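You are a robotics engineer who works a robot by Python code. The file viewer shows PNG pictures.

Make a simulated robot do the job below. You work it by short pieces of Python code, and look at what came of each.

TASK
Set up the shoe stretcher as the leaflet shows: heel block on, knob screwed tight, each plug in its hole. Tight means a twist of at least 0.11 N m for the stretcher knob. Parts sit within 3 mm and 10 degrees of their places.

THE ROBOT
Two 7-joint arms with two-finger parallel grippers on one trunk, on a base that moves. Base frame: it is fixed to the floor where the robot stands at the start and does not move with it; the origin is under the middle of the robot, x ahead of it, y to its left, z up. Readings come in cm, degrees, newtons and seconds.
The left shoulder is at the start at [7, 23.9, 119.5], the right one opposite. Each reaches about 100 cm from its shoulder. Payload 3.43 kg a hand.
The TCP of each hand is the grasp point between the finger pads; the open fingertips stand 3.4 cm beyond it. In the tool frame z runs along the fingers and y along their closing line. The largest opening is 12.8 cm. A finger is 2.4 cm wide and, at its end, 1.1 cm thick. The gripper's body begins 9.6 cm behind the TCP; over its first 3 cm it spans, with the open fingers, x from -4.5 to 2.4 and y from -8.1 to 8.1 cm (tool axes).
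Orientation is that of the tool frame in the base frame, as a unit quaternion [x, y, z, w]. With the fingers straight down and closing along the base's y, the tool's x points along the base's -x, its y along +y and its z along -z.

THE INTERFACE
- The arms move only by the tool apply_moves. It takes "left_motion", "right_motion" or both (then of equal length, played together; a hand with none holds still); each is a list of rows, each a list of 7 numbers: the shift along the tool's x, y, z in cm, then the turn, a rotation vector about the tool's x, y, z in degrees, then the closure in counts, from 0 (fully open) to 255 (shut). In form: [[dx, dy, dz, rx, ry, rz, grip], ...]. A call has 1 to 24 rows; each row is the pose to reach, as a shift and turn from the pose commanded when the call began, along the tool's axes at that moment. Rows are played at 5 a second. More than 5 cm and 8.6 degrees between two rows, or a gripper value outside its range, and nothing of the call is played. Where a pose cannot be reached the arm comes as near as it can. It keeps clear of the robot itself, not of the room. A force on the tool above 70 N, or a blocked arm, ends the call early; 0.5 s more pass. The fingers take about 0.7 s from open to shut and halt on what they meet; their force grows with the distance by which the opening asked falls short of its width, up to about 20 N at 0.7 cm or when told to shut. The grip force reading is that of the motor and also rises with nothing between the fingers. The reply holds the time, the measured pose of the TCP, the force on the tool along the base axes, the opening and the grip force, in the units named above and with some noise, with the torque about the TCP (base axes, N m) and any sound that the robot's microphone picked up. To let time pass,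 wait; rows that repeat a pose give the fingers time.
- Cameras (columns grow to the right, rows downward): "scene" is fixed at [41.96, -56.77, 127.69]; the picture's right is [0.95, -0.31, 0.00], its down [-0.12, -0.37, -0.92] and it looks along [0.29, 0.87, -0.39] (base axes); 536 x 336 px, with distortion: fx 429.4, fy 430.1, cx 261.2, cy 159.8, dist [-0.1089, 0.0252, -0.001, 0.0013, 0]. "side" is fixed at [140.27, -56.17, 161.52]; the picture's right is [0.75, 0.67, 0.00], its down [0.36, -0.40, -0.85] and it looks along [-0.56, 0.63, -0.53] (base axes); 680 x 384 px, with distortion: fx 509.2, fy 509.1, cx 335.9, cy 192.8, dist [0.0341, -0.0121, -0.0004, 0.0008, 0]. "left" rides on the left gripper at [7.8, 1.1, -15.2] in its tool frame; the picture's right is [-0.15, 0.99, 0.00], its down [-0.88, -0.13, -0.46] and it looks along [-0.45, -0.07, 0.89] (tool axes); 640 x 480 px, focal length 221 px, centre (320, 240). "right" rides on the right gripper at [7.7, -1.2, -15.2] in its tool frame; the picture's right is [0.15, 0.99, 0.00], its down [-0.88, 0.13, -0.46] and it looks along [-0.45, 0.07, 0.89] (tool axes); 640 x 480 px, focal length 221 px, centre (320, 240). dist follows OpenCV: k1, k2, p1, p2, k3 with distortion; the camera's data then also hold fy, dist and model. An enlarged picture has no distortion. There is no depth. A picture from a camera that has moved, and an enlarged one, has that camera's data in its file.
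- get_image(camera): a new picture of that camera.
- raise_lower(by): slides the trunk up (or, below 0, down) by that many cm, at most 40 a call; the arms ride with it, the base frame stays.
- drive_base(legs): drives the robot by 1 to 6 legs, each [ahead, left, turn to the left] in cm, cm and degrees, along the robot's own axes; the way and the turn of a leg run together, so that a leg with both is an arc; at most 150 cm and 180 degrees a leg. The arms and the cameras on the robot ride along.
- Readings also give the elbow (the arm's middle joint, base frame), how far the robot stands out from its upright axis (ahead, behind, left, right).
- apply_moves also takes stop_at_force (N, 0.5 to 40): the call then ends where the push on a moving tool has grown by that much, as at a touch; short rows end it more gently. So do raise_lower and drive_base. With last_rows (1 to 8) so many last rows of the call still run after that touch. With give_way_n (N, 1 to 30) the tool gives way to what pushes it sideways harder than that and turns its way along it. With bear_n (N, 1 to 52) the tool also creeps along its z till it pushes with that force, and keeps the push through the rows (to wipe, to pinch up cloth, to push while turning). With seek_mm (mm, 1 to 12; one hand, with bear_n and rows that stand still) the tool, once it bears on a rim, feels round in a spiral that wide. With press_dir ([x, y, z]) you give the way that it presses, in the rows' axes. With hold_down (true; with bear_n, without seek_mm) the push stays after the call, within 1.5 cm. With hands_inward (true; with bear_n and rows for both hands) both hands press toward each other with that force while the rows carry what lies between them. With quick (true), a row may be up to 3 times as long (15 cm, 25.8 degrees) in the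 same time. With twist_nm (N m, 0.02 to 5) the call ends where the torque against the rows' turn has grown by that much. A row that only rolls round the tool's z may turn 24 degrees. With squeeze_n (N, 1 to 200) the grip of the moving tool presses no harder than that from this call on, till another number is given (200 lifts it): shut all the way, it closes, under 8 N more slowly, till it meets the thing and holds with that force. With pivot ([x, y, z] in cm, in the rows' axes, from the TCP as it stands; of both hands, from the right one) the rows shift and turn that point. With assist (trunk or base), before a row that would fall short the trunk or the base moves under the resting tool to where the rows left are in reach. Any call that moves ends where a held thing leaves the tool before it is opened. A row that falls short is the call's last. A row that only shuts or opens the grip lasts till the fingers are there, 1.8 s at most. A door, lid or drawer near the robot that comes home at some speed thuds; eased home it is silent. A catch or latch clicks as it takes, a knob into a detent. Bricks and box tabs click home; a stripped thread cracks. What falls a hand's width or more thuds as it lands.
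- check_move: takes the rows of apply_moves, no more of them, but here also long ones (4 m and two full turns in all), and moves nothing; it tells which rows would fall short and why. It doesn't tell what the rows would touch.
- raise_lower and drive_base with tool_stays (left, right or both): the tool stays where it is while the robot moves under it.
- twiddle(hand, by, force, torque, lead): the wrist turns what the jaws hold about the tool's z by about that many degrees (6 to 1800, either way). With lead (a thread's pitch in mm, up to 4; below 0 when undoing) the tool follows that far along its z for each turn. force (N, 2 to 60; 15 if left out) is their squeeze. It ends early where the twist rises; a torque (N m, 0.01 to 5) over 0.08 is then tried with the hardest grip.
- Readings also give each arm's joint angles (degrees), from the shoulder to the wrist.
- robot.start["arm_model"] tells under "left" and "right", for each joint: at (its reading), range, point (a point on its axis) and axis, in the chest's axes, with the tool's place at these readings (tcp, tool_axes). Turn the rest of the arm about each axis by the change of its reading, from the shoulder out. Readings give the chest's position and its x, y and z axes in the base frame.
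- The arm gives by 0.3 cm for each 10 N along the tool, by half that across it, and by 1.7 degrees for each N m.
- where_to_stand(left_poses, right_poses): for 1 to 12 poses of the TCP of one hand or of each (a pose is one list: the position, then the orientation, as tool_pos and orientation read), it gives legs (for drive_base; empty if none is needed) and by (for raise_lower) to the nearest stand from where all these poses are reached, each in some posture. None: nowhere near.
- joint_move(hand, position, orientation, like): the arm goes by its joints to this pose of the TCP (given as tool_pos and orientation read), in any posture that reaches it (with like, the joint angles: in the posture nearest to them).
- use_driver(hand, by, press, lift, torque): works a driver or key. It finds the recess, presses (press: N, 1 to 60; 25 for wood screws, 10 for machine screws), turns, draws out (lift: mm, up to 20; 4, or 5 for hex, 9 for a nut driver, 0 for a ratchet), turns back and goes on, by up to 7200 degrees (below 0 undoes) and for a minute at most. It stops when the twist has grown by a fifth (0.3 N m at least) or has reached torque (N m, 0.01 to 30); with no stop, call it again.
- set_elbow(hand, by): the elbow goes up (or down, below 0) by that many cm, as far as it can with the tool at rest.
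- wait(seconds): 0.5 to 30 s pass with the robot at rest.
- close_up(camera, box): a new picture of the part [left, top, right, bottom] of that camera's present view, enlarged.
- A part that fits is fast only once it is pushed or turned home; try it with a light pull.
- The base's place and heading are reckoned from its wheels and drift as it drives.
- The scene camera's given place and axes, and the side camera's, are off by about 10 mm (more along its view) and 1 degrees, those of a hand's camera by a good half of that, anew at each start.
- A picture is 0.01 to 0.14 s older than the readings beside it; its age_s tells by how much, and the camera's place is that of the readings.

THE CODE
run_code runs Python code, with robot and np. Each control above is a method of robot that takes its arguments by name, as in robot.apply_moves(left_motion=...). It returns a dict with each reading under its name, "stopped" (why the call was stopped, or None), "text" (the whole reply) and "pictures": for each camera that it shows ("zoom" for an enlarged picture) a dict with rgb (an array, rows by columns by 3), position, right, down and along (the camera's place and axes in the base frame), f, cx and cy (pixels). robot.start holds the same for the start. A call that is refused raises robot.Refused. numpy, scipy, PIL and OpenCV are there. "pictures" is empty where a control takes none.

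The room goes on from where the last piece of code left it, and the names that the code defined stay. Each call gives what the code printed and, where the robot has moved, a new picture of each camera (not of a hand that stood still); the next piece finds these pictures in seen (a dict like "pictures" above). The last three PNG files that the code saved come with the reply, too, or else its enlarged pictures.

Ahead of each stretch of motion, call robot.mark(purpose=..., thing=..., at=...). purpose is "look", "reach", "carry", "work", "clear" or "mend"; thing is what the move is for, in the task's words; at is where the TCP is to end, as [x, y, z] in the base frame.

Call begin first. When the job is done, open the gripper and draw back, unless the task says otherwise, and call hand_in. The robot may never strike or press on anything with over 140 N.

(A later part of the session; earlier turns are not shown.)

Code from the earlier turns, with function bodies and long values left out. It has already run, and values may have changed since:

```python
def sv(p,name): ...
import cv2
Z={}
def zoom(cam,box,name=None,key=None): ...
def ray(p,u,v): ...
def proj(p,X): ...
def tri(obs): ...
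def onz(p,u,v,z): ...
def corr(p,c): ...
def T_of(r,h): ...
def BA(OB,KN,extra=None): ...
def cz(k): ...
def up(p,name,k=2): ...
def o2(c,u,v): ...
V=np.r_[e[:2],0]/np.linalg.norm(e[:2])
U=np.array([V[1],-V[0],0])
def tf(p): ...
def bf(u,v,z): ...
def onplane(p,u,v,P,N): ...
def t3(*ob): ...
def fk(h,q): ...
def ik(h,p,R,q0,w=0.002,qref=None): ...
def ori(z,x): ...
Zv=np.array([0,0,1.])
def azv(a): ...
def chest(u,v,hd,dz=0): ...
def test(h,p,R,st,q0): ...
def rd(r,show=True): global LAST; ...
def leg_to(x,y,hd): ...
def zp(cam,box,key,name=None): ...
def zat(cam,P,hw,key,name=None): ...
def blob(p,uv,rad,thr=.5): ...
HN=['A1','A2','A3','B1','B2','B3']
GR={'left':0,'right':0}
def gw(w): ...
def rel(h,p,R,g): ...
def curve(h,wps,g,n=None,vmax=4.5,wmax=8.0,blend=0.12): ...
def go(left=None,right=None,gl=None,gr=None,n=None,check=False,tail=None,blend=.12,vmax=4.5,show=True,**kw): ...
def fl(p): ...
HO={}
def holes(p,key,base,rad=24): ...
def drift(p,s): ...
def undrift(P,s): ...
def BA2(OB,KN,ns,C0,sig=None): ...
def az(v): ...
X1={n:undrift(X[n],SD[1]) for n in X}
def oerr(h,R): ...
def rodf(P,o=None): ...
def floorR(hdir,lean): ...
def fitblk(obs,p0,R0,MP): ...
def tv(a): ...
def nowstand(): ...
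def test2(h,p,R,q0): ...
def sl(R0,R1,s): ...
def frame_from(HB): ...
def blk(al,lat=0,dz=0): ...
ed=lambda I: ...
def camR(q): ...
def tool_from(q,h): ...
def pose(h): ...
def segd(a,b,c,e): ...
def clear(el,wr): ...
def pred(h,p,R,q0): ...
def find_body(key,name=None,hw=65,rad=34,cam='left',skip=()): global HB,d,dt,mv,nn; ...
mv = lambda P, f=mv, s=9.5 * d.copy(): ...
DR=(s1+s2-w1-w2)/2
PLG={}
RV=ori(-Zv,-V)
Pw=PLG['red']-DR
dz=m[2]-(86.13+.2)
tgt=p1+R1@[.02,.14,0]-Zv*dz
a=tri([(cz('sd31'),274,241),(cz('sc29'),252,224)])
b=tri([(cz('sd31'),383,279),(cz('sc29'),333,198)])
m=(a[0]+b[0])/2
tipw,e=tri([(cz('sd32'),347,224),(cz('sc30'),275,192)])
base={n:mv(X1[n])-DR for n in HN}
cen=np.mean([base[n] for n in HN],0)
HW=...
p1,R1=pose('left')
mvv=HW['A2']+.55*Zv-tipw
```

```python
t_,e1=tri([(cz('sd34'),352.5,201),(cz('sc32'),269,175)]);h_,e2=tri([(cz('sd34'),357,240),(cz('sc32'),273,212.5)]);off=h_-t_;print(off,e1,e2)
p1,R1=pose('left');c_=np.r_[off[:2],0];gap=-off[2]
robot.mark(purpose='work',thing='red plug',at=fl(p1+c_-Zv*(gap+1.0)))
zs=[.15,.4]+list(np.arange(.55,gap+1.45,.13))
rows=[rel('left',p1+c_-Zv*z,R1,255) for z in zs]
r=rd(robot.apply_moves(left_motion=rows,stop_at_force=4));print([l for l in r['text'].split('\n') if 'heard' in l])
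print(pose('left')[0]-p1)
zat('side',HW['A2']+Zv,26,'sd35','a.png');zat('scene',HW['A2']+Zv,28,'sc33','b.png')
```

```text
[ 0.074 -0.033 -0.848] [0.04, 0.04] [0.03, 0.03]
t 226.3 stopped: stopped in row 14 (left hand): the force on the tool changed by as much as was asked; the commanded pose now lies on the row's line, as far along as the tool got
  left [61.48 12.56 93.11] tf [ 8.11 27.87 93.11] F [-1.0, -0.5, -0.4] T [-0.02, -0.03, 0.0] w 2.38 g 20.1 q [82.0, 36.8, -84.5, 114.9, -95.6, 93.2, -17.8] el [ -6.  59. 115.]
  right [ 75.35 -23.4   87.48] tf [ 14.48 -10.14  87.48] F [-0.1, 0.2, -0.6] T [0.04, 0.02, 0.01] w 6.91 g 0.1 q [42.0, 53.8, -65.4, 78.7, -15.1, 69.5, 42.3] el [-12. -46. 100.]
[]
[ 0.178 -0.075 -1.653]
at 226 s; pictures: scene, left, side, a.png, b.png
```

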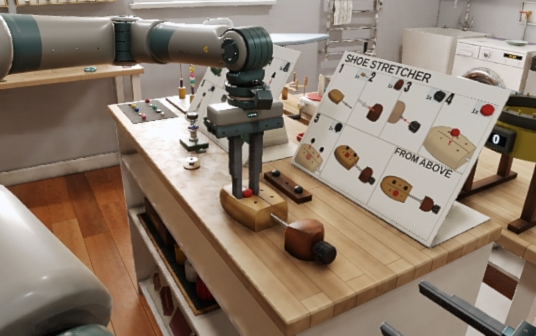

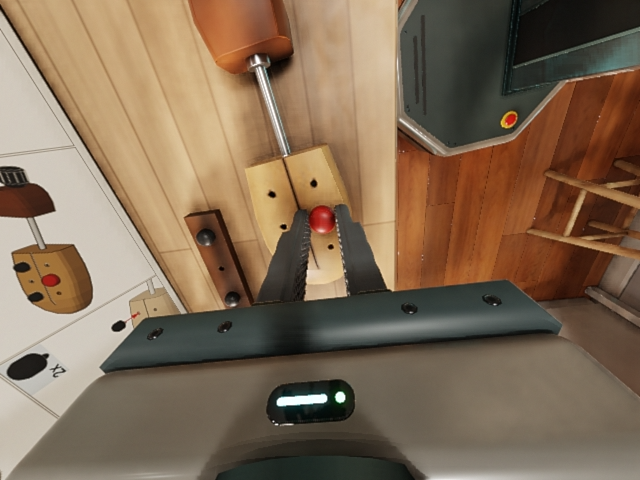

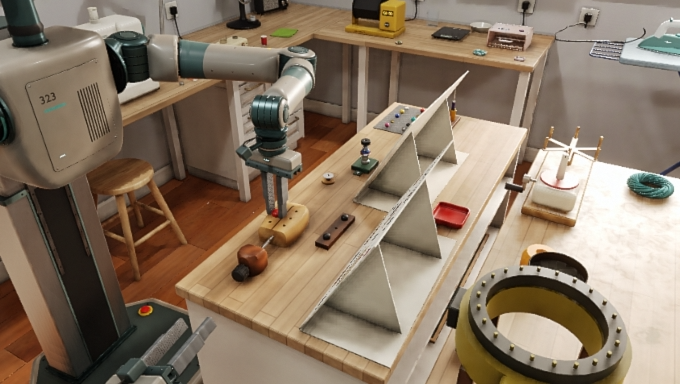

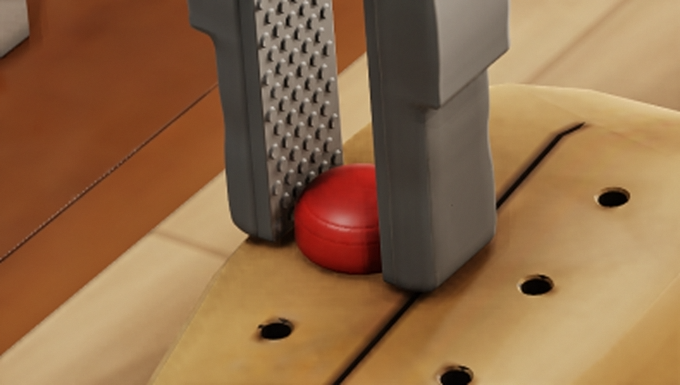

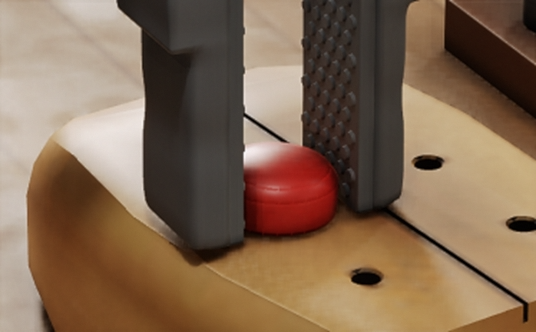

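```python
def tipz(k1,k2,A_,B_):
    a=tri([(cz(k1),*A_[0]),(cz(k2),*A_[1])]);b=tri([(cz(k1),*B_[0]),(cz(k2),*B_[1])]);return (a[0]+b[0])/2
print('tips over body',tipz('sd35','sc33',[(276,243),(243,243)],[(383,280),(357,210)])[2]-HW['A2'][2],'(0.25 over the strip at the grasp)')
p2,R2=pose('left')
r=rd(robot.apply_moves(left_motion=[[0,0,z,0,0,0,255] for z in(.12,.24,.36,.46,.52,.52,.52)]));print([l for l in r['text'].split('\n') if 'heard' in l or 'left_mean' in l])
print(pose('left')[0]-p2)
zat('side',HW['A2']+Zv,26,'sd36','a.png');zat('scene',HW['A2']+Zv,28,'sc34','b.png')
```

```text
tips over body 0.17471572834062954 (0.25 over the strip at the grasp)
t 227.7 stopped: None
  left [61.39 12.59 93.  ] tf [ 8.03 27.92 93.  ] F [-0.2, 2.3, 11.8] T [0.0, -0.07, -0.02] w 2.38 g 20.3 q [81.8, 36.9, -84.5, 115.1, -96.1, 93.0, -17.6] el [ -6.  59. 115.]
  right [ 75.31 -23.41  87.49] tf [ 14.44 -10.14  87.49] F [0.7, -0.4, -0.5] T [0.01, 0.0, -0.02] w 6.91 g 0.1 q [42.0, 53.8, -65.4, 78.6, -15.1, 69.6, 42.3] el [-12. -46. 100.]
['left_mean force: [-0.52, 1.25, 11.3]']
[-0.003 -0.009 -0.107]
at 228 s; pictures: scene, side, a.png, b.png
```

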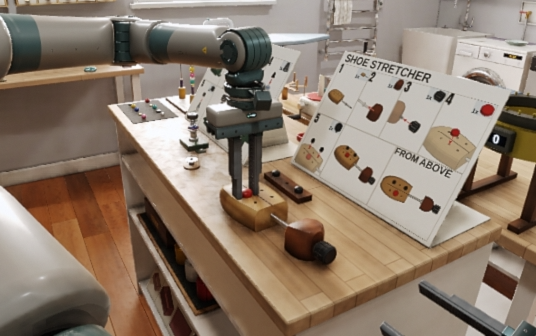

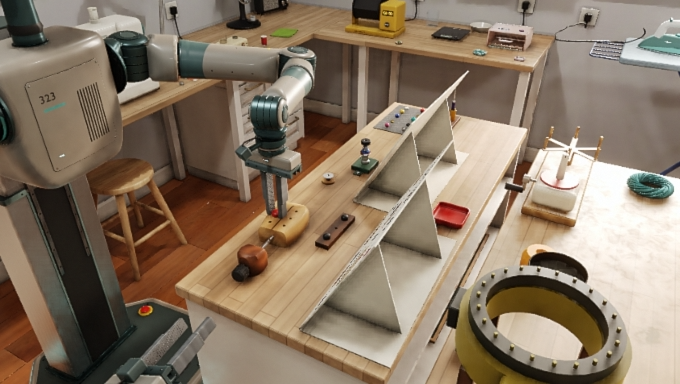

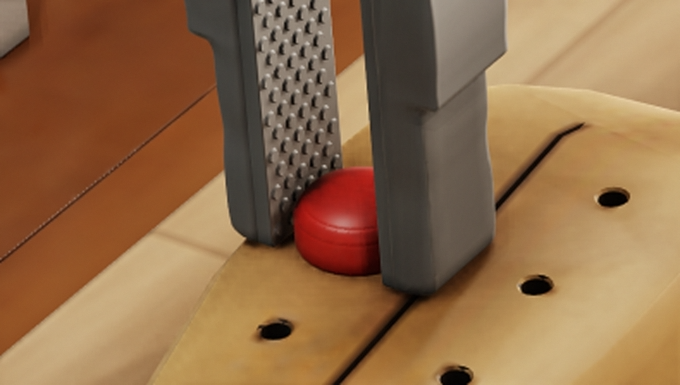

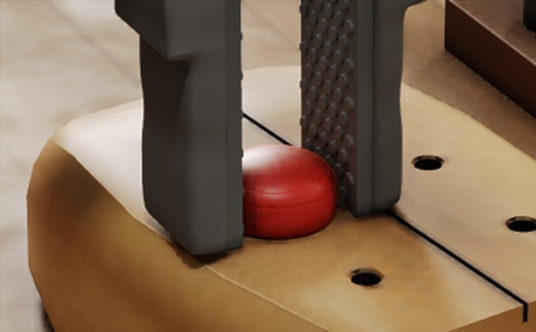

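```python
r=rd(robot.apply_moves(left_motion=[[0,0,-z,0,0,0,255] for z in(.2,.38,.5,.58,.58,.58,.58)]));print([l for l in r['text'].split('\n') if 'heard' in l or 'left_mean' in l])
print(pose('left')[0]-p2)
zat('side',HW['A2']+Zv,26,'sd37','a.png');zat('scene',HW['A2']+Zv,28,'sc35','b.png')
```

```text
t 229.2 stopped: None
  left [61.43 12.59 93.04] tf [ 8.07 27.91 93.04] F [-1.2, 0.2, -0.8] T [0.0, 0.03, 0.0] w 2.38 g 20.1 q [81.9, 36.8, -84.5, 114.9, -95.7, 93.2, -17.8] el [ -6.  59. 115.]
  right [ 75.34 -23.41  87.51] tf [ 14.47 -10.15  87.51] F [-0.4, 0.2, 0.5] T [0.0, -0.02, -0.03] w 6.91 g 0.1 q [42.0, 53.8, -65.4, 78.8, -15.1, 69.5, 42.3] el [-12. -46. 100.]
['left_mean force: [-1.09, -0.41, -0.43]']
[-0.22   0.035 -0.071]
at 229 s; pictures: scene, side, a.png, b.png
```

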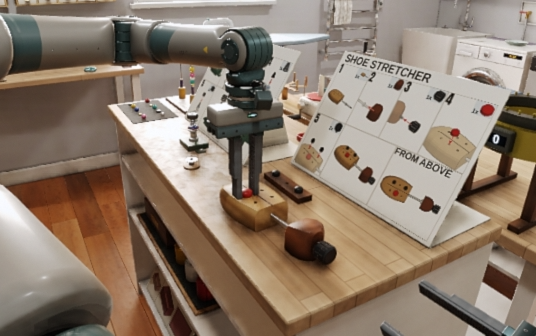

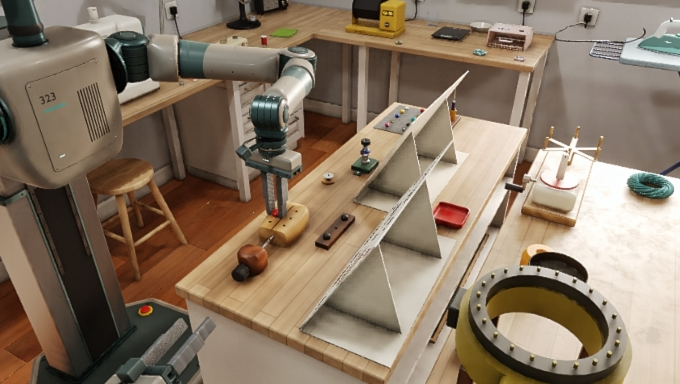

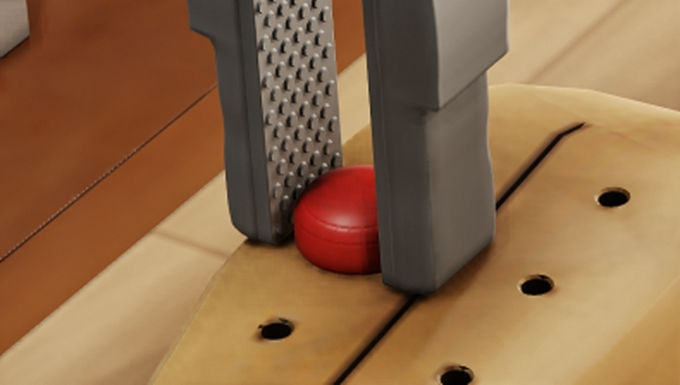

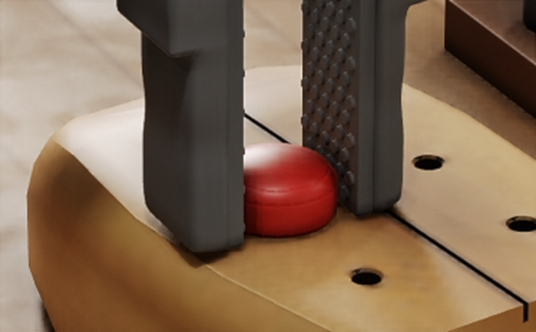

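```python
r=rd(robot.apply_moves(left_motion=[[0,0,-z,0,0,0,255] for z in(.1,.2,.2,.2,.2)]));print([l for l in r['text'].split('\n') if 'heard' in l or 'left_mean' in l])
zat('side',HW['A2']+Zv,26,'sd38','a.png');zat('scene',HW['A2']+Zv,28,'sc36','b.png')
```

```text
t 230.3 stopped: None
  left [61.43 12.66 93.29] tf [ 8.08 27.98 93.29] F [0.0, 0.3, 0.8] T [0.0, 0.02, 0.01] w 2.38 g 20.0 q [82.1, 36.8, -84.3, 115.0, -95.4, 93.4, -17.7] el [ -6.  59. 115.]
  right [ 75.34 -23.41  87.49] tf [ 14.47 -10.15  87.49] F [-0.1, -0.3, -0.2] T [-0.01, 0.01, -0.02] w 6.91 g 0.0 q [42.0, 53.8, -65.4, 78.8, -15.1, 69.5, 42.3] el [-12. -46. 100.]
['left_mean force: [-0.76, -0.39, -0.39]']
at 230 s; pictures: scene, side, a.png, b.png
```

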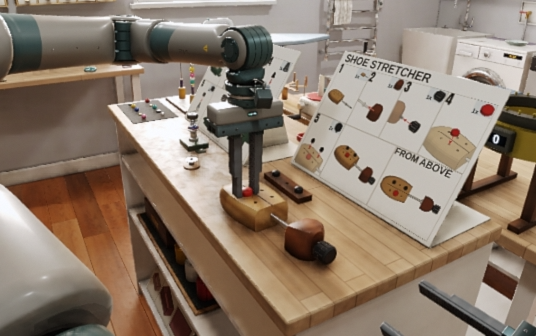

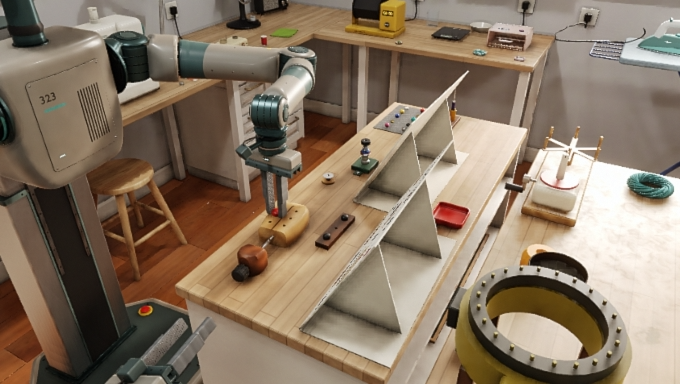

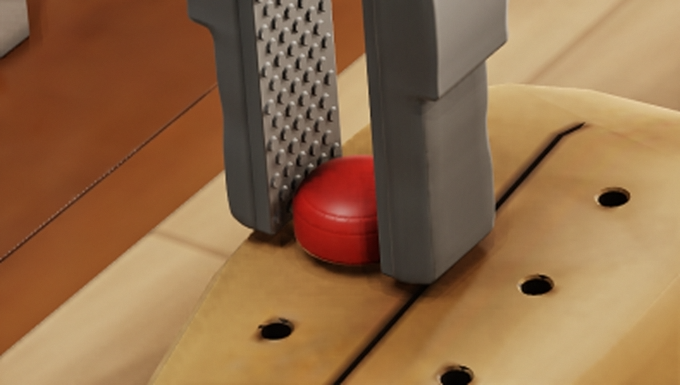

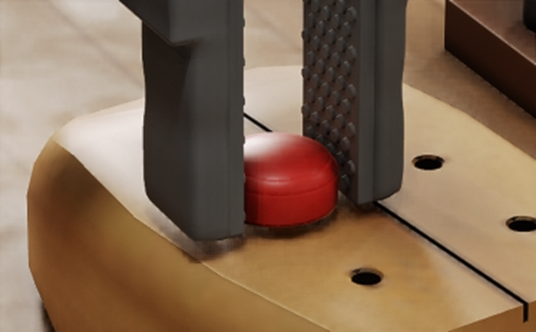

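```python
def red_edge(p,u0,u1):
    I=np.asarray(p['rgb']).astype(float);m=(I[...,0]>2.6*I[...,1])&(I[...,0]>45)
    n,l,s,c=cv2.connectedComponentsWithStats(m.astype(np.uint8));i=1+np.argmax(s[1:,4]);m=l==i
    us=np.arange(u0,u1);vs=np.array([np.where(m[:,u])[0].max() for u in us]);j=np.where(vs>=vs.max()-0)[0];return us[j].mean(),vs.max()+.5
def base_h(k,uv,hole,rad=1.27):
    o,dd=ray(cz(k),*uv);hdir_=np.r_[dd[:2],0]/np.linalg.norm(dd[:2]);t=((hole-o)@hdir_-rad)/(dd@hdir_);return (o+t*dd)[2]-hole[2]
ps=zat('side',Pw,28,'sd39','a.png');pn=zat('scene',Pw,32,'sc37','b.png')
Hs=np.r_[Pw[:2],86.13];u1=blob(ps,proj(ps,Hs),30);u2=blob(pn,proj(pn,Hs),26);Hs,e=tri([(ps,*u1),(pn,*u2)]);print('strip hole',Hs,e)
for k,h_,a,b in[('sc28',Hs,245,290),('sd30',Hs,325,375),('sc33',HW['A2'],255,300),('sd35',HW['A2'],330,378),('sc34',HW['A2'],255,300),('sd36',HW['A2'],330,378),('sc36',HW['A2'],255,300)]:
    uv=red_edge(Z[k],a,b);print(k,uv,round(base_h(k,uv,h_),3))
```

```text
strip hole [73.399 20.177 86.151] [0.01, 0.01]
sc28 (np.float64(267.5833333333333), np.float64(276.5)) 0.096
sd30 (np.float64(346.0), np.float64(331.5)) 0.146
sc33 (np.float64(291.0), np.float64(236.5)) 0.159
sd35 (np.float64(355.0), np.float64(274.5)) 0.146
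sc34 (np.float64(288.6666666666667), np.float64(238.5)) 0.114
sd36 (np.float64(349.5), np.float64(275.5)) 0.134
sc36 (np.float64(278.11764705882354), np.float64(228.5)) 0.338
at 230 s; pictures: a.png, b.png
```

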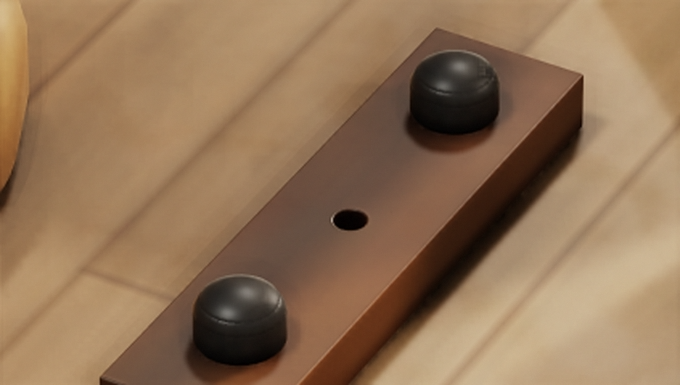

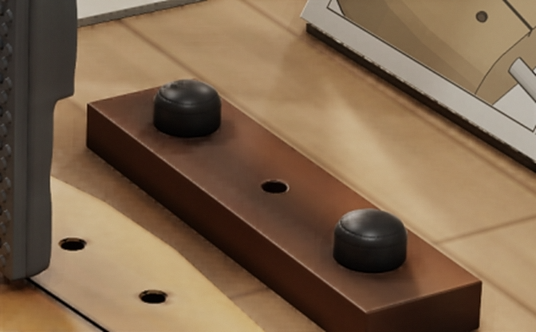

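```python
robot.mark(purpose='work',thing='red plug',at=fl(p2))
zs=[-.5,-1.0,-1.0,-.7,-.4,-.1,.2,.45,.7,.95,1.15,1.15,1.15,1.15]
r=rd(robot.apply_moves(left_motion=[[0,0,z,0,0,0,255] for z in zs]));print([l for l in r['text'].split('\n') if 'heard' in l or 'left_mean' in l])
zat('side',HW['A2']+Zv,26,'sd40','a.png');zat('scene',HW['A2']+Zv,28,'sc38','b.png')
print(base_h('sc38',red_edge(Z['sc38'],255,300),HW['A2']),base_h('sd40',red_edge(Z['sd40'],330,378),HW['A2']))
```

```text
t 233.2 stopped: None
  left [61.44 12.56 93.14] tf [ 8.07 27.88 93.14] F [-1.6, -0.9, 20.2] T [0.04, 0.1, 0.06] w 2.39 g 20.4 q [81.6, 36.9, -84.3, 114.8, -96.0, 93.1, -18.1] el [ -6.  59. 115.]
  right [ 75.16 -23.47  87.5 ] tf [ 14.28 -10.17  87.5 ] F [0.5, 0.7, 0.5] T [-0.03, 0.02, -0.01] w 6.91 g 0.0 q [42.1, 53.7, -65.5, 78.5, -15.1, 69.6, 42.3] el [-12. -46. 100.]
['left_mean force: [-1.1, -1.09, 19.23]']
Traceback (most recent call last):
  File "code98", line 5, in <module>
    print(base_h('sc38',red_edge(Z['sc38'],255,300),HW['A2']),base_h('sd40',red_edge(Z['sd40'],330,378),HW['A2']))
                                                                            ~~~~~~~~^^^^^^^^^^^^^^^^^^^
  File "code97", line 4, in red_edge
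    us=np.arange(u0,u1);vs=np.array([np.where(m[:,u])[0].max() for u in us]);j=np.where(vs>=vs.max()-0)[0];return us[j].mean(),vs.max()+.5
                                     ~~~~~~~~~~~~~~~~~~~~~~~^^
ValueError: zero-size array to reduction operation maximum which has no identity
at 233 s; pictures: scene, side, a.png, b.png
```

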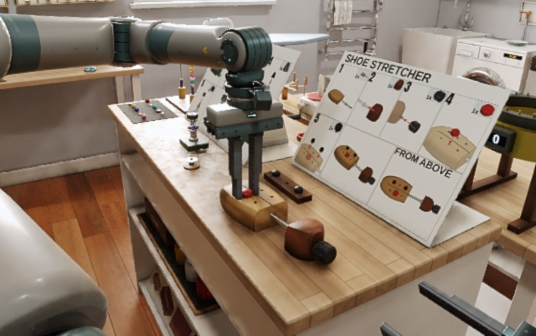

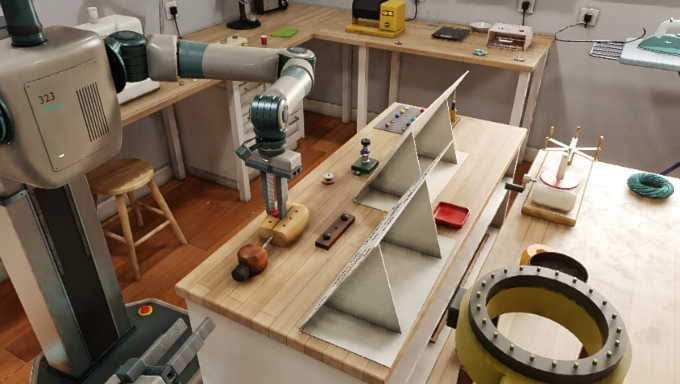

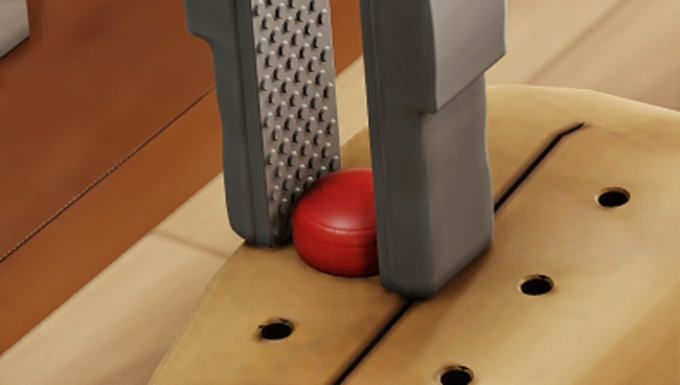

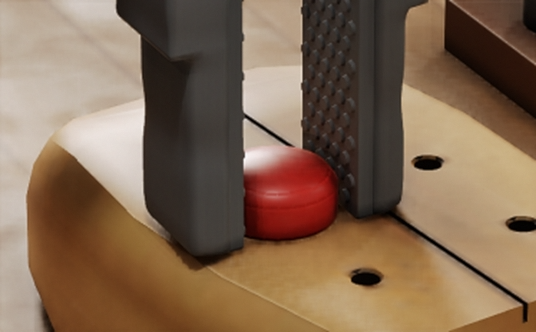

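```python
r=rd(robot.apply_moves(left_motion=[[0,0,-z,0,0,0,255] for z in(.4,.75,1.0,1.12,1.12,1.12,1.12)]));print([l for l in r['text'].split('\n') if 'heard' in l or 'left_mean' in l])
zat('side',HW['A2']+Zv,26,'sd41','a.png');zat('scene',HW['A2']+Zv,28,'sc39','b.png')
print([base_h(k,red_edge(Z[k],255,300),HW['A2']) for k in('sc38','sc39')])
```

```text
t 234.7 stopped: None
  left [61.48 12.68 93.3 ] tf [ 8.14 27.99 93.3 ] F [-0.4, -0.4, -0.8] T [-0.01, 0.02, 0.03] w 2.36 g 19.6 q [81.9, 36.9, -84.0, 115.1, -95.5, 93.6, -17.7] el [ -6.  59. 115.]
  right [ 75.23 -23.64  87.5 ] tf [ 14.32 -10.35  87.5 ] F [0.4, 0.8, 0.3] T [-0.01, 0.02, -0.02] w 6.91 g 0.1 q [42.0, 53.9, -65.4, 78.8, -15.1, 69.5, 42.3] el [-12. -46. 100.]
['left_mean force: [0.07, 0.21, 0.29]']
[np.float64(0.09310601670094343), np.float64(0.3821949400484641)]
at 235 s; pictures: scene, left, side, a.png, b.png
```

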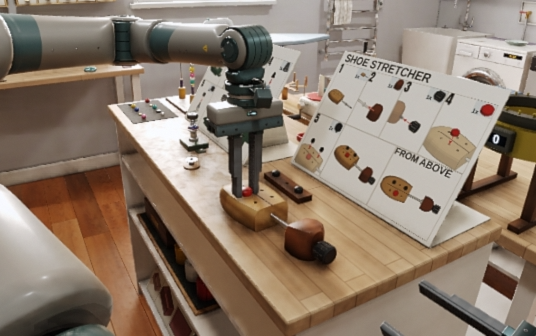

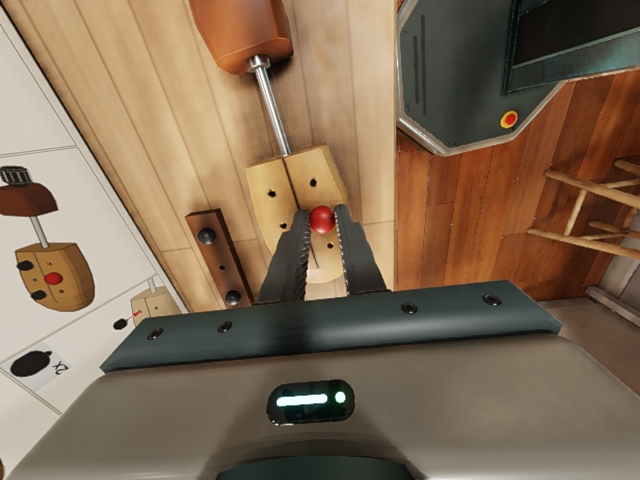

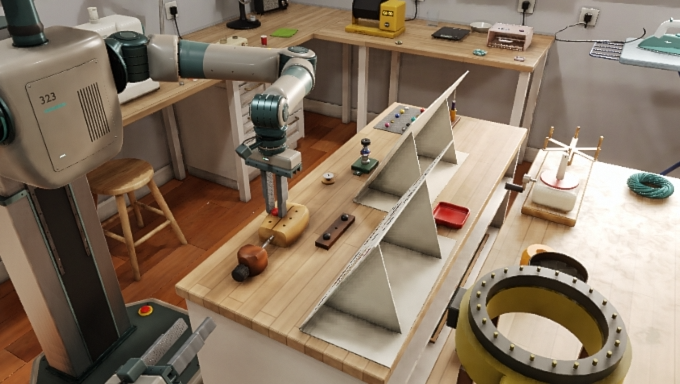

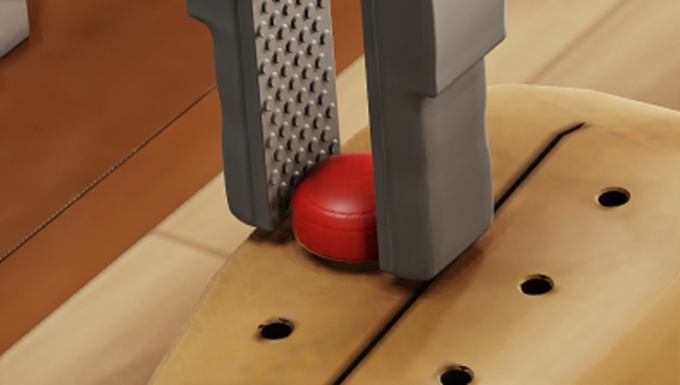

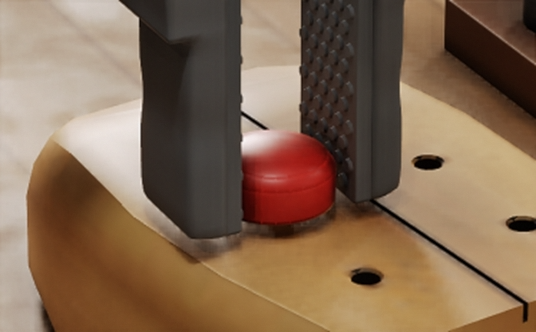

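```python
p1,R1=pose('left');B=PLG['b1']
robot.mark(purpose='work',thing='red plug',at=fl(p1-.33*Zv))
r=rd(robot.apply_moves(left_motion=[[0,0,.2,0,0,0,255],[0,0,.36,0,0,0,255],[0,0,.36,0,0,0,gw(3.6)]]),False);GR['left']=gw(3.6)
p1,R1=pose('left')
robot.mark(purpose='reach',thing='black plug',at=fl(np.r_[B[:2],89.75]))
r=go(left=[(p1+Zv*2.8,RV),(np.r_[B[:2],95.3]-U*2,RV),(np.r_[B[:2],92.2],RV)],gl=gw(3.6),n=10,blend=.08)
Bw=B-DR
zp('left',[260,165,390,262],'l45','a.png');zat('side',Bw+Zv*1.5,28,'sd42','b.png');zat('scene',Bw+Zv*1.5,32,'sc40','c.png')
```

```text
t 238.1 stopped: None
  left [74.6  16.62 92.28] tf [21.78 29.21 92.28] F [0.3, 0.4, -0.6] T [-0.01, 0.0, -0.02] w 3.58 g 0.1 q [82.5, 28.4, -83.9, 86.3, -97.2, 91.8, -38.0] el [ -2.  54. 115.]
  right [ 75.23 -23.66  87.48] tf [ 14.31 -10.37  87.48] F [0.2, -0.2, -0.4] T [0.0, 0.01, 0.0] w 6.91 g 0.1 q [42.0, 53.9, -65.4, 78.9, -15.1, 69.4, 42.3] el [-12. -46. 100.]
at 238 s; pictures: scene, left, side, a.png, b.png, c.png
```

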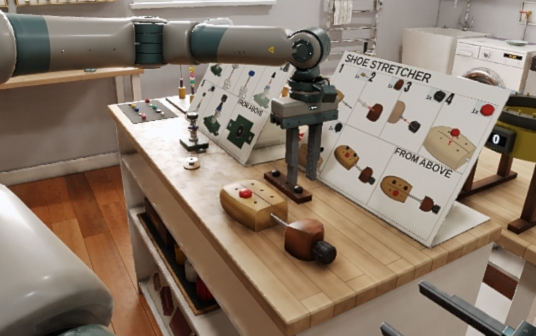

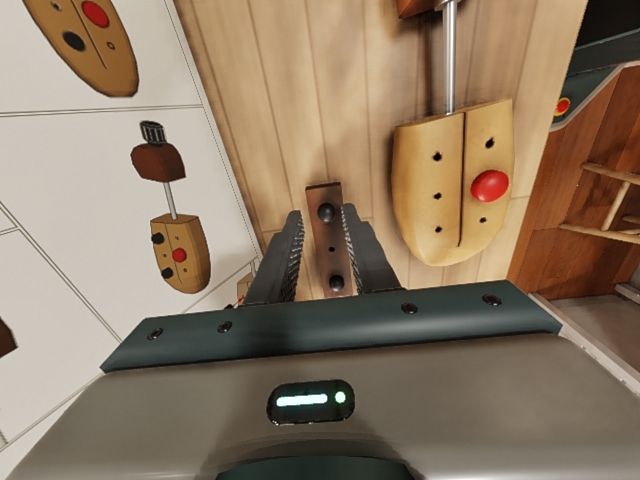

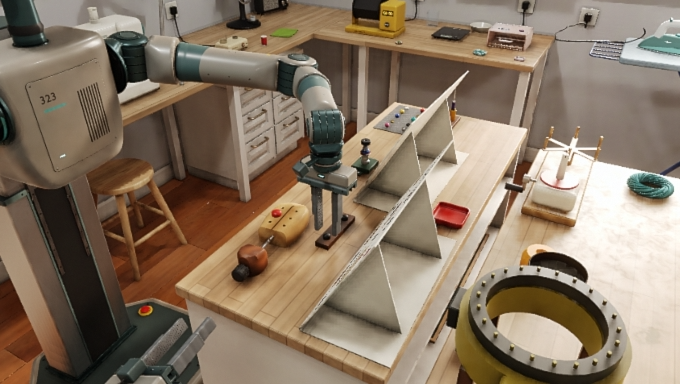

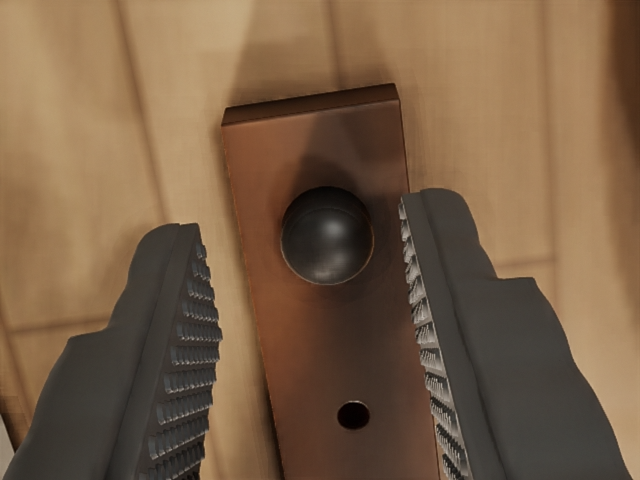

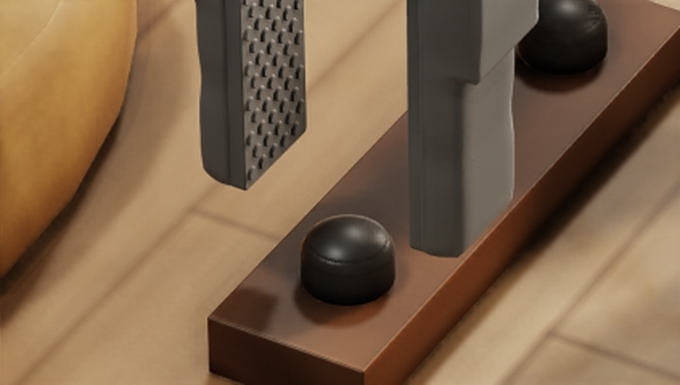

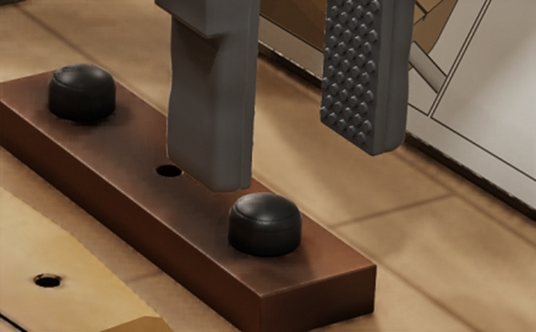

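```python
p1,R1=pose('left')
oh=R1.T@(onz(cz('l45'),327,236,86.7)-p1)
m=tipz('sd42','sc40',[(246,190),(251,186)],[(410,249),(371,155)]);Bw=tri([(cz('sd42'),348,259),(cz('sc40'),265,224)])[0]
of=R1.T@(Bw-m)+[1.2,0,0];print(oh,of,m[2])
o=(oh+[.03,.06,0]+of-[.09,.08,0])/2;dz=m[2]-86.36
tgt=p1+R1@[o[0],o[1],0]-Zv*dz
r=go(left=[(p1+R1@[o[0],o[1],0]-Zv*dz*.45,R1),(tgt,R1)],gl=gw(3.3),n=4,tail={'left':[255]})
zp('left',[270,185,370,260],'l46','a.png');zat('side',Bw+Zv*.5,28,'sd43','b.png');zat('scene',Bw+Zv*.5,32,'sc41','c.png')
```

```text
[-0.263  0.292  5.546] [-0.167  0.38   2.058] 88.67821999456592
t 239.7 stopped: None
  left [73.92 16.82 90.01] tf [21.15 29.55 90.01] F [0.1, 0.4, 0.2] T [-0.01, -0.03, 0.02] w 1.74 g 20.1 q [80.7, 28.9, -84.6, 86.8, -98.6, 90.2, -37.9] el [ -3.  54. 114.]
  right [ 75.23 -23.65  87.47] tf [ 14.32 -10.36  87.47] F [0.5, 0.2, 0.4] T [-0.02, -0.01, -0.02] w 6.91 g 0.0 q [42.0, 53.9, -65.4, 78.8, -15.1, 69.5, 42.3] el [-12. -46. 100.]
at 240 s; pictures: scene, left, side, a.png, b.png, c.png
```

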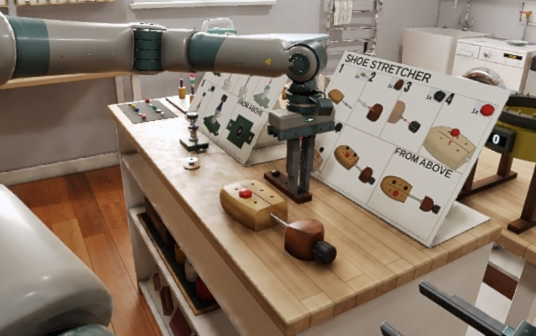

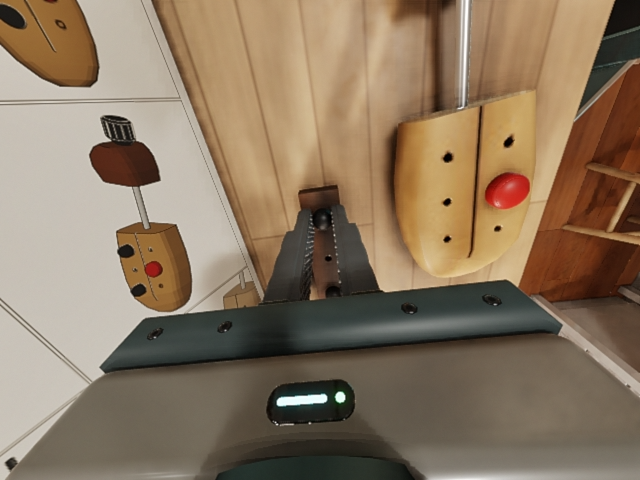

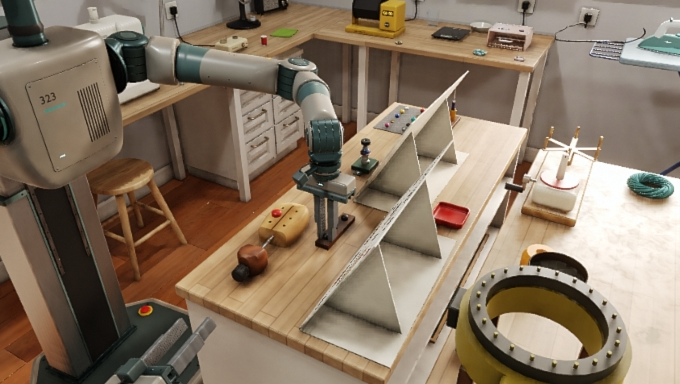

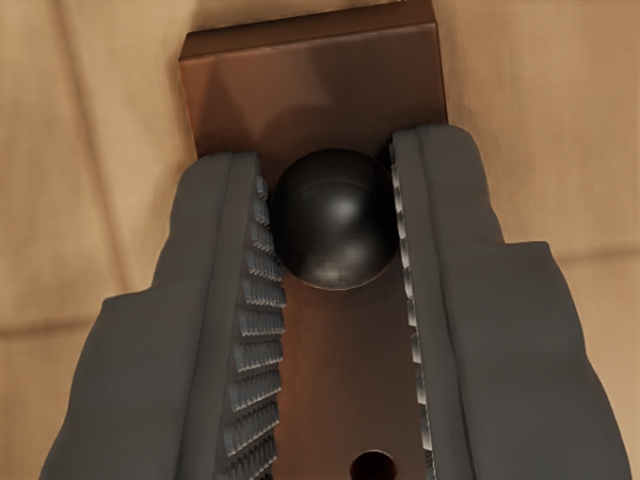

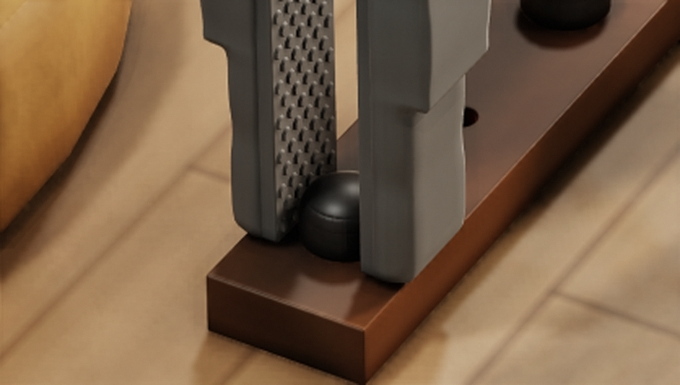

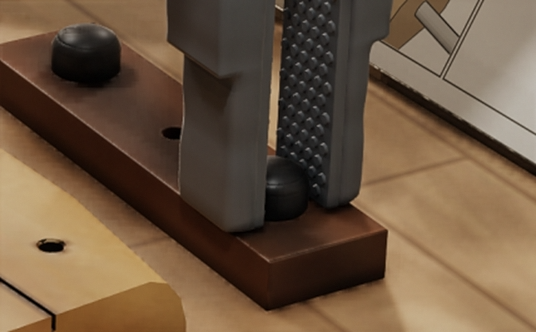

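```python
m0=tipz('sd43','sc41',[(275,243),(264,226)],[(361,272),(325,207)]);S_=np.r_[Bw[:2],86.15];print(m0-S_)
base={n:HW[n] for n in HN};holes(zat('side',cen,36,'sd44'),'sd44',base,22);holes(zat('scene',cen,40,'sc42'),'sc42',base,20)
for n in('B1','B3'): HW[n]=tri([(cz('sd44'),*HO['sd44'][n]),(cz('sc42'),*HO['sc42'][n])])[0]
p1,R1=pose('left');mvv=HW['B1']-S_+1.65*Zv
robot.mark(purpose='carry',thing='black plug',at=fl(p1+mvv-1.65*Zv))
r=go(left=[(p1+Zv*5.6,R1),(p1+np.r_[mvv[:2]*.85,5.8],R1),(p1+mvv,R1)],n=11,vmax=2.5,blend=.1)
zat('side',HW['B1']+Zv,26,'sd45','a.png');zat('scene',HW['B1']+Zv,28,'sc43','b.png')
```

```text
[ 0.149 -1.068  0.176]
sd44 A1 [216.9 246.2] [-0.01  0.05  0.  ]
sd44 A3 [335.9 117.4] [-0.01  0.05  0.  ]
sd44 B1 [348.3 281.2] [-0.01  0.05  0.  ]
sd44 B2 [407.5 214.2] [-0.    0.05  0.  ]
sd44 B3 [463.6 149.6] [-0.    0.05  0.  ]
sc42 A1 [282.8 233.5] [ 0.01 -0.03  0.  ]
sc42 A3 [157.5 146. ] [ 0.02 -0.02  0.  ]
sc42 B1 [392.3 196.9] [ 0.01 -0.03  0.  ]
sc42 B2 [326.7 153.8] [ 0.01 -0.03  0.  ]
sc42 B3 [264.  113.3] [ 0.02 -0.01  0.  ]
t 242.3 stopped: None
  left [65.89 10.81 94.74] tf [12.08 25.27 94.74] F [0.3, -0.1, -0.3] T [0.04, -0.02, 0.01] w 1.74 g 20.2 q [83.6, 31.2, -83.6, 107.0, -94.8, 94.5, -20.1] el [ -3.  56. 116.]
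  right [ 75.23 -23.65  87.47] tf [ 14.32 -10.36  87.47] F [-0.5, -0.1, -0.4] T [0.02, -0.01, -0.01] w 6.91 g 0.0 q [42.0, 53.8, -65.4, 78.7, -15.1, 69.5, 42.2] el [-12. -46. 100.]
at 242 s; pictures: scene, left, side, a.png, b.png
```

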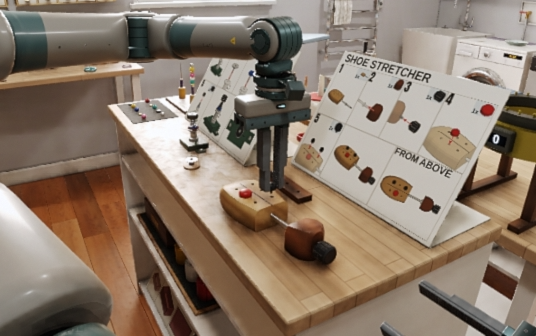

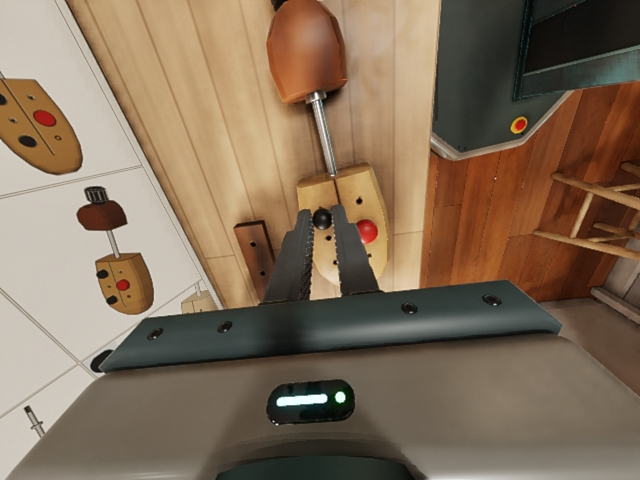

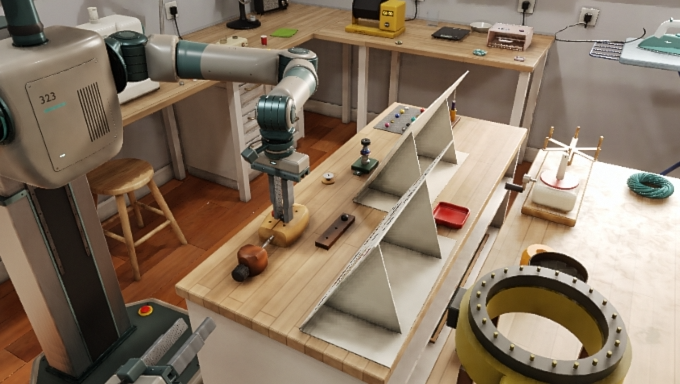

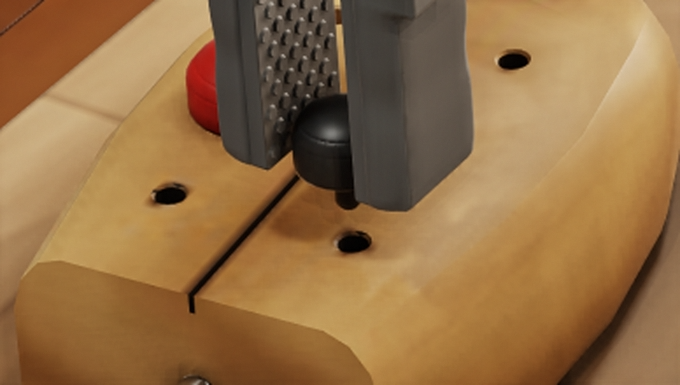

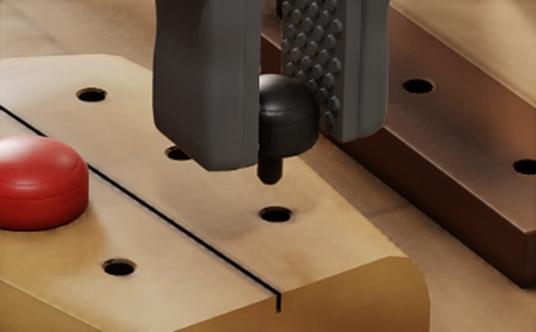

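```python
def insert(k1,k2,tip,hole,thing):
    t_,e1=tri([(cz(k1),*tip[0]),(cz(k2),*tip[1])]);h_,e2=tri([(cz(k1),*hole[0]),(cz(k2),*hole[1])]);off=h_-t_;print(off,e1,e2)
    p1,R1=pose('left');c_=np.r_[off[:2],0];gap=-off[2]
    robot.mark(purpose='work',thing=thing,at=fl(p1+c_-Zv*(gap+.9)))
    zs=[.15,.4]+list(np.arange(.56,gap+1.7,.16))
    r=rd(robot.apply_moves(left_motion=[rel('left',p1+c_-Zv*z,R1,255) for z in zs],stop_at_force=8));print([l for l in r['text'].split('\n') if 'heard' in l])
    print(pose('left')[0]-p1)
insert('sd45','sc43',[(348.5,204),(270,179)],[(353.5,242),(275.5,214)],'black plug')
zat('side',HW['B1']+Zv,26,'sd46','a.png');zat('scene',HW['B1']+Zv,28,'sc44','b.png')
```

```text
[ 0.114 -0.052 -0.776] [0.03, 0.03] [0.03, 0.03]
t 245.8 stopped: stopped in row 14 (left hand): the force on the tool changed by as much as was asked; the commanded pose now lies on the row's line, as far along as the tool got
  left [66.02 10.69 93.09] tf [12.19 25.13 93.09] F [-0.3, -1.2, -0.1] T [0.01, 0.02, -0.01] w 1.74 g 19.5 q [82.2, 31.1, -84.3, 106.5, -96.3, 93.5, -20.5] el [ -3.  55. 115.]
  right [ 75.24 -23.64  87.46] tf [ 14.33 -10.36  87.46] F [0.5, -0.1, -0.1] T [0.01, -0.04, -0.01] w 6.91 g 0.0 q [42.0, 53.8, -65.4, 78.7, -15.1, 69.5, 42.2] el [-12. -46. 100.]
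[]
[ 0.062 -0.088 -1.708]
at 246 s; pictures: scene, left, side, a.png, b.png
```

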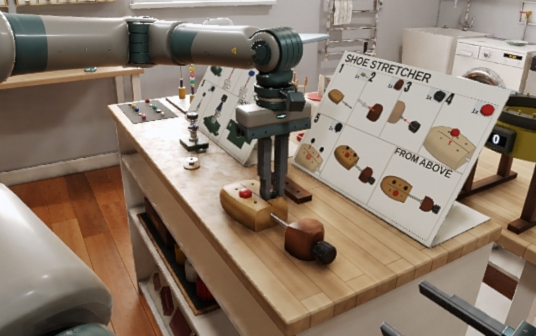

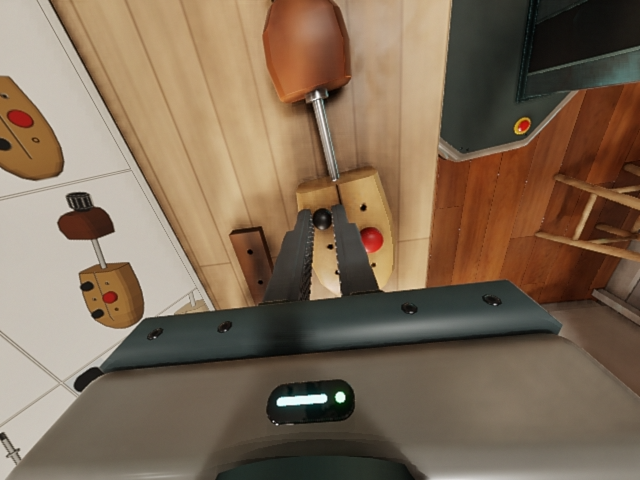

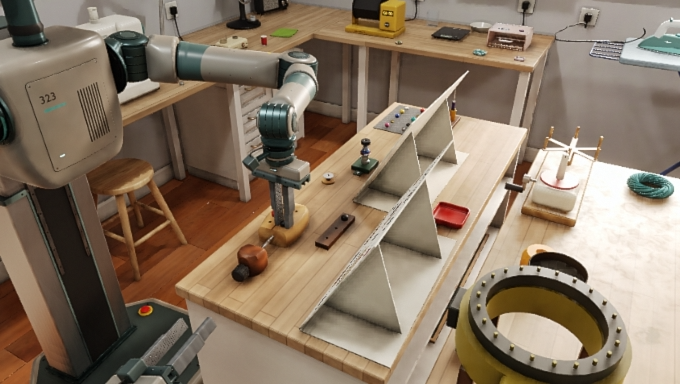

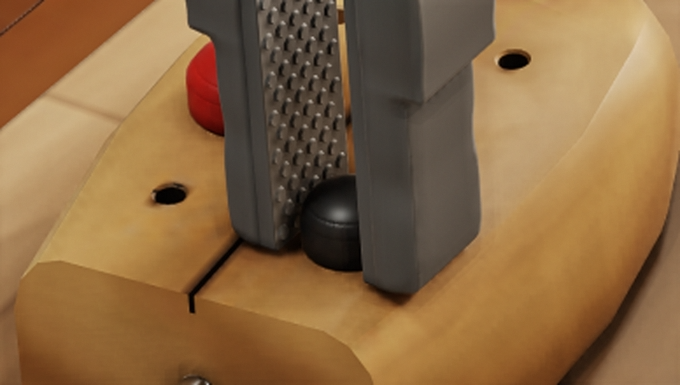

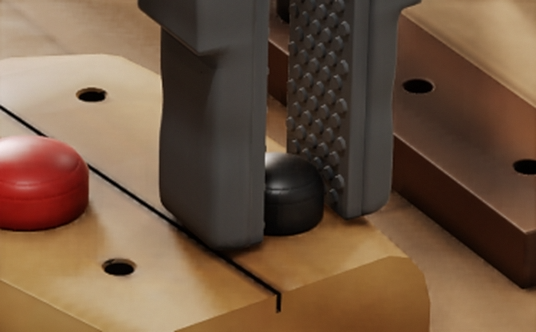

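```python
p1,R1=pose('left');B=PLG['b3'];GR['left']=gw(2.8)
robot.mark(purpose='reach',thing='black plug',at=fl(np.r_[B[:2],89.75]))
rows=curve('left',[(p1+Zv*3.2,RV),(np.r_[B[:2],95.6]-U*1.5-V*1.5,RV),(np.r_[B[:2],92.2],RV)],gw(3.6),10,blend=.08)
r=rd(robot.apply_moves(left_motion=[[0]*6+[gw(2.8)]]+rows));GR['left']=gw(3.6)
Bw=B-DR
zp('left',[260,165,390,262],'l47','a.png');zat('side',Bw+Zv*1.5,28,'sd47','b.png');zat('scene',Bw+Zv*1.5,32,'sc45','c.png')
```

```text
t 248.8 stopped: None
  left [72.58 25.35 92.22] tf [21.55 38.17 92.22] F [0.8, 0.4, 0.0] T [0.01, 0.0, 0.0] w 3.58 g 0.1 q [82.1, 36.7, -83.1, 86.0, -96.7, 91.5, -46.7] el [ -5.  59. 116.]
  right [ 75.22 -23.63  87.48] tf [ 14.31 -10.34  87.48] F [0.1, -0.2, 0.0] T [0.04, 0.01, -0.03] w 6.91 g 0.0 q [42.0, 53.8, -65.4, 78.7, -15.1, 69.5, 42.2] el [-12. -46. 101.]
at 249 s; pictures: scene, left, side, a.png, b.png, c.png
```

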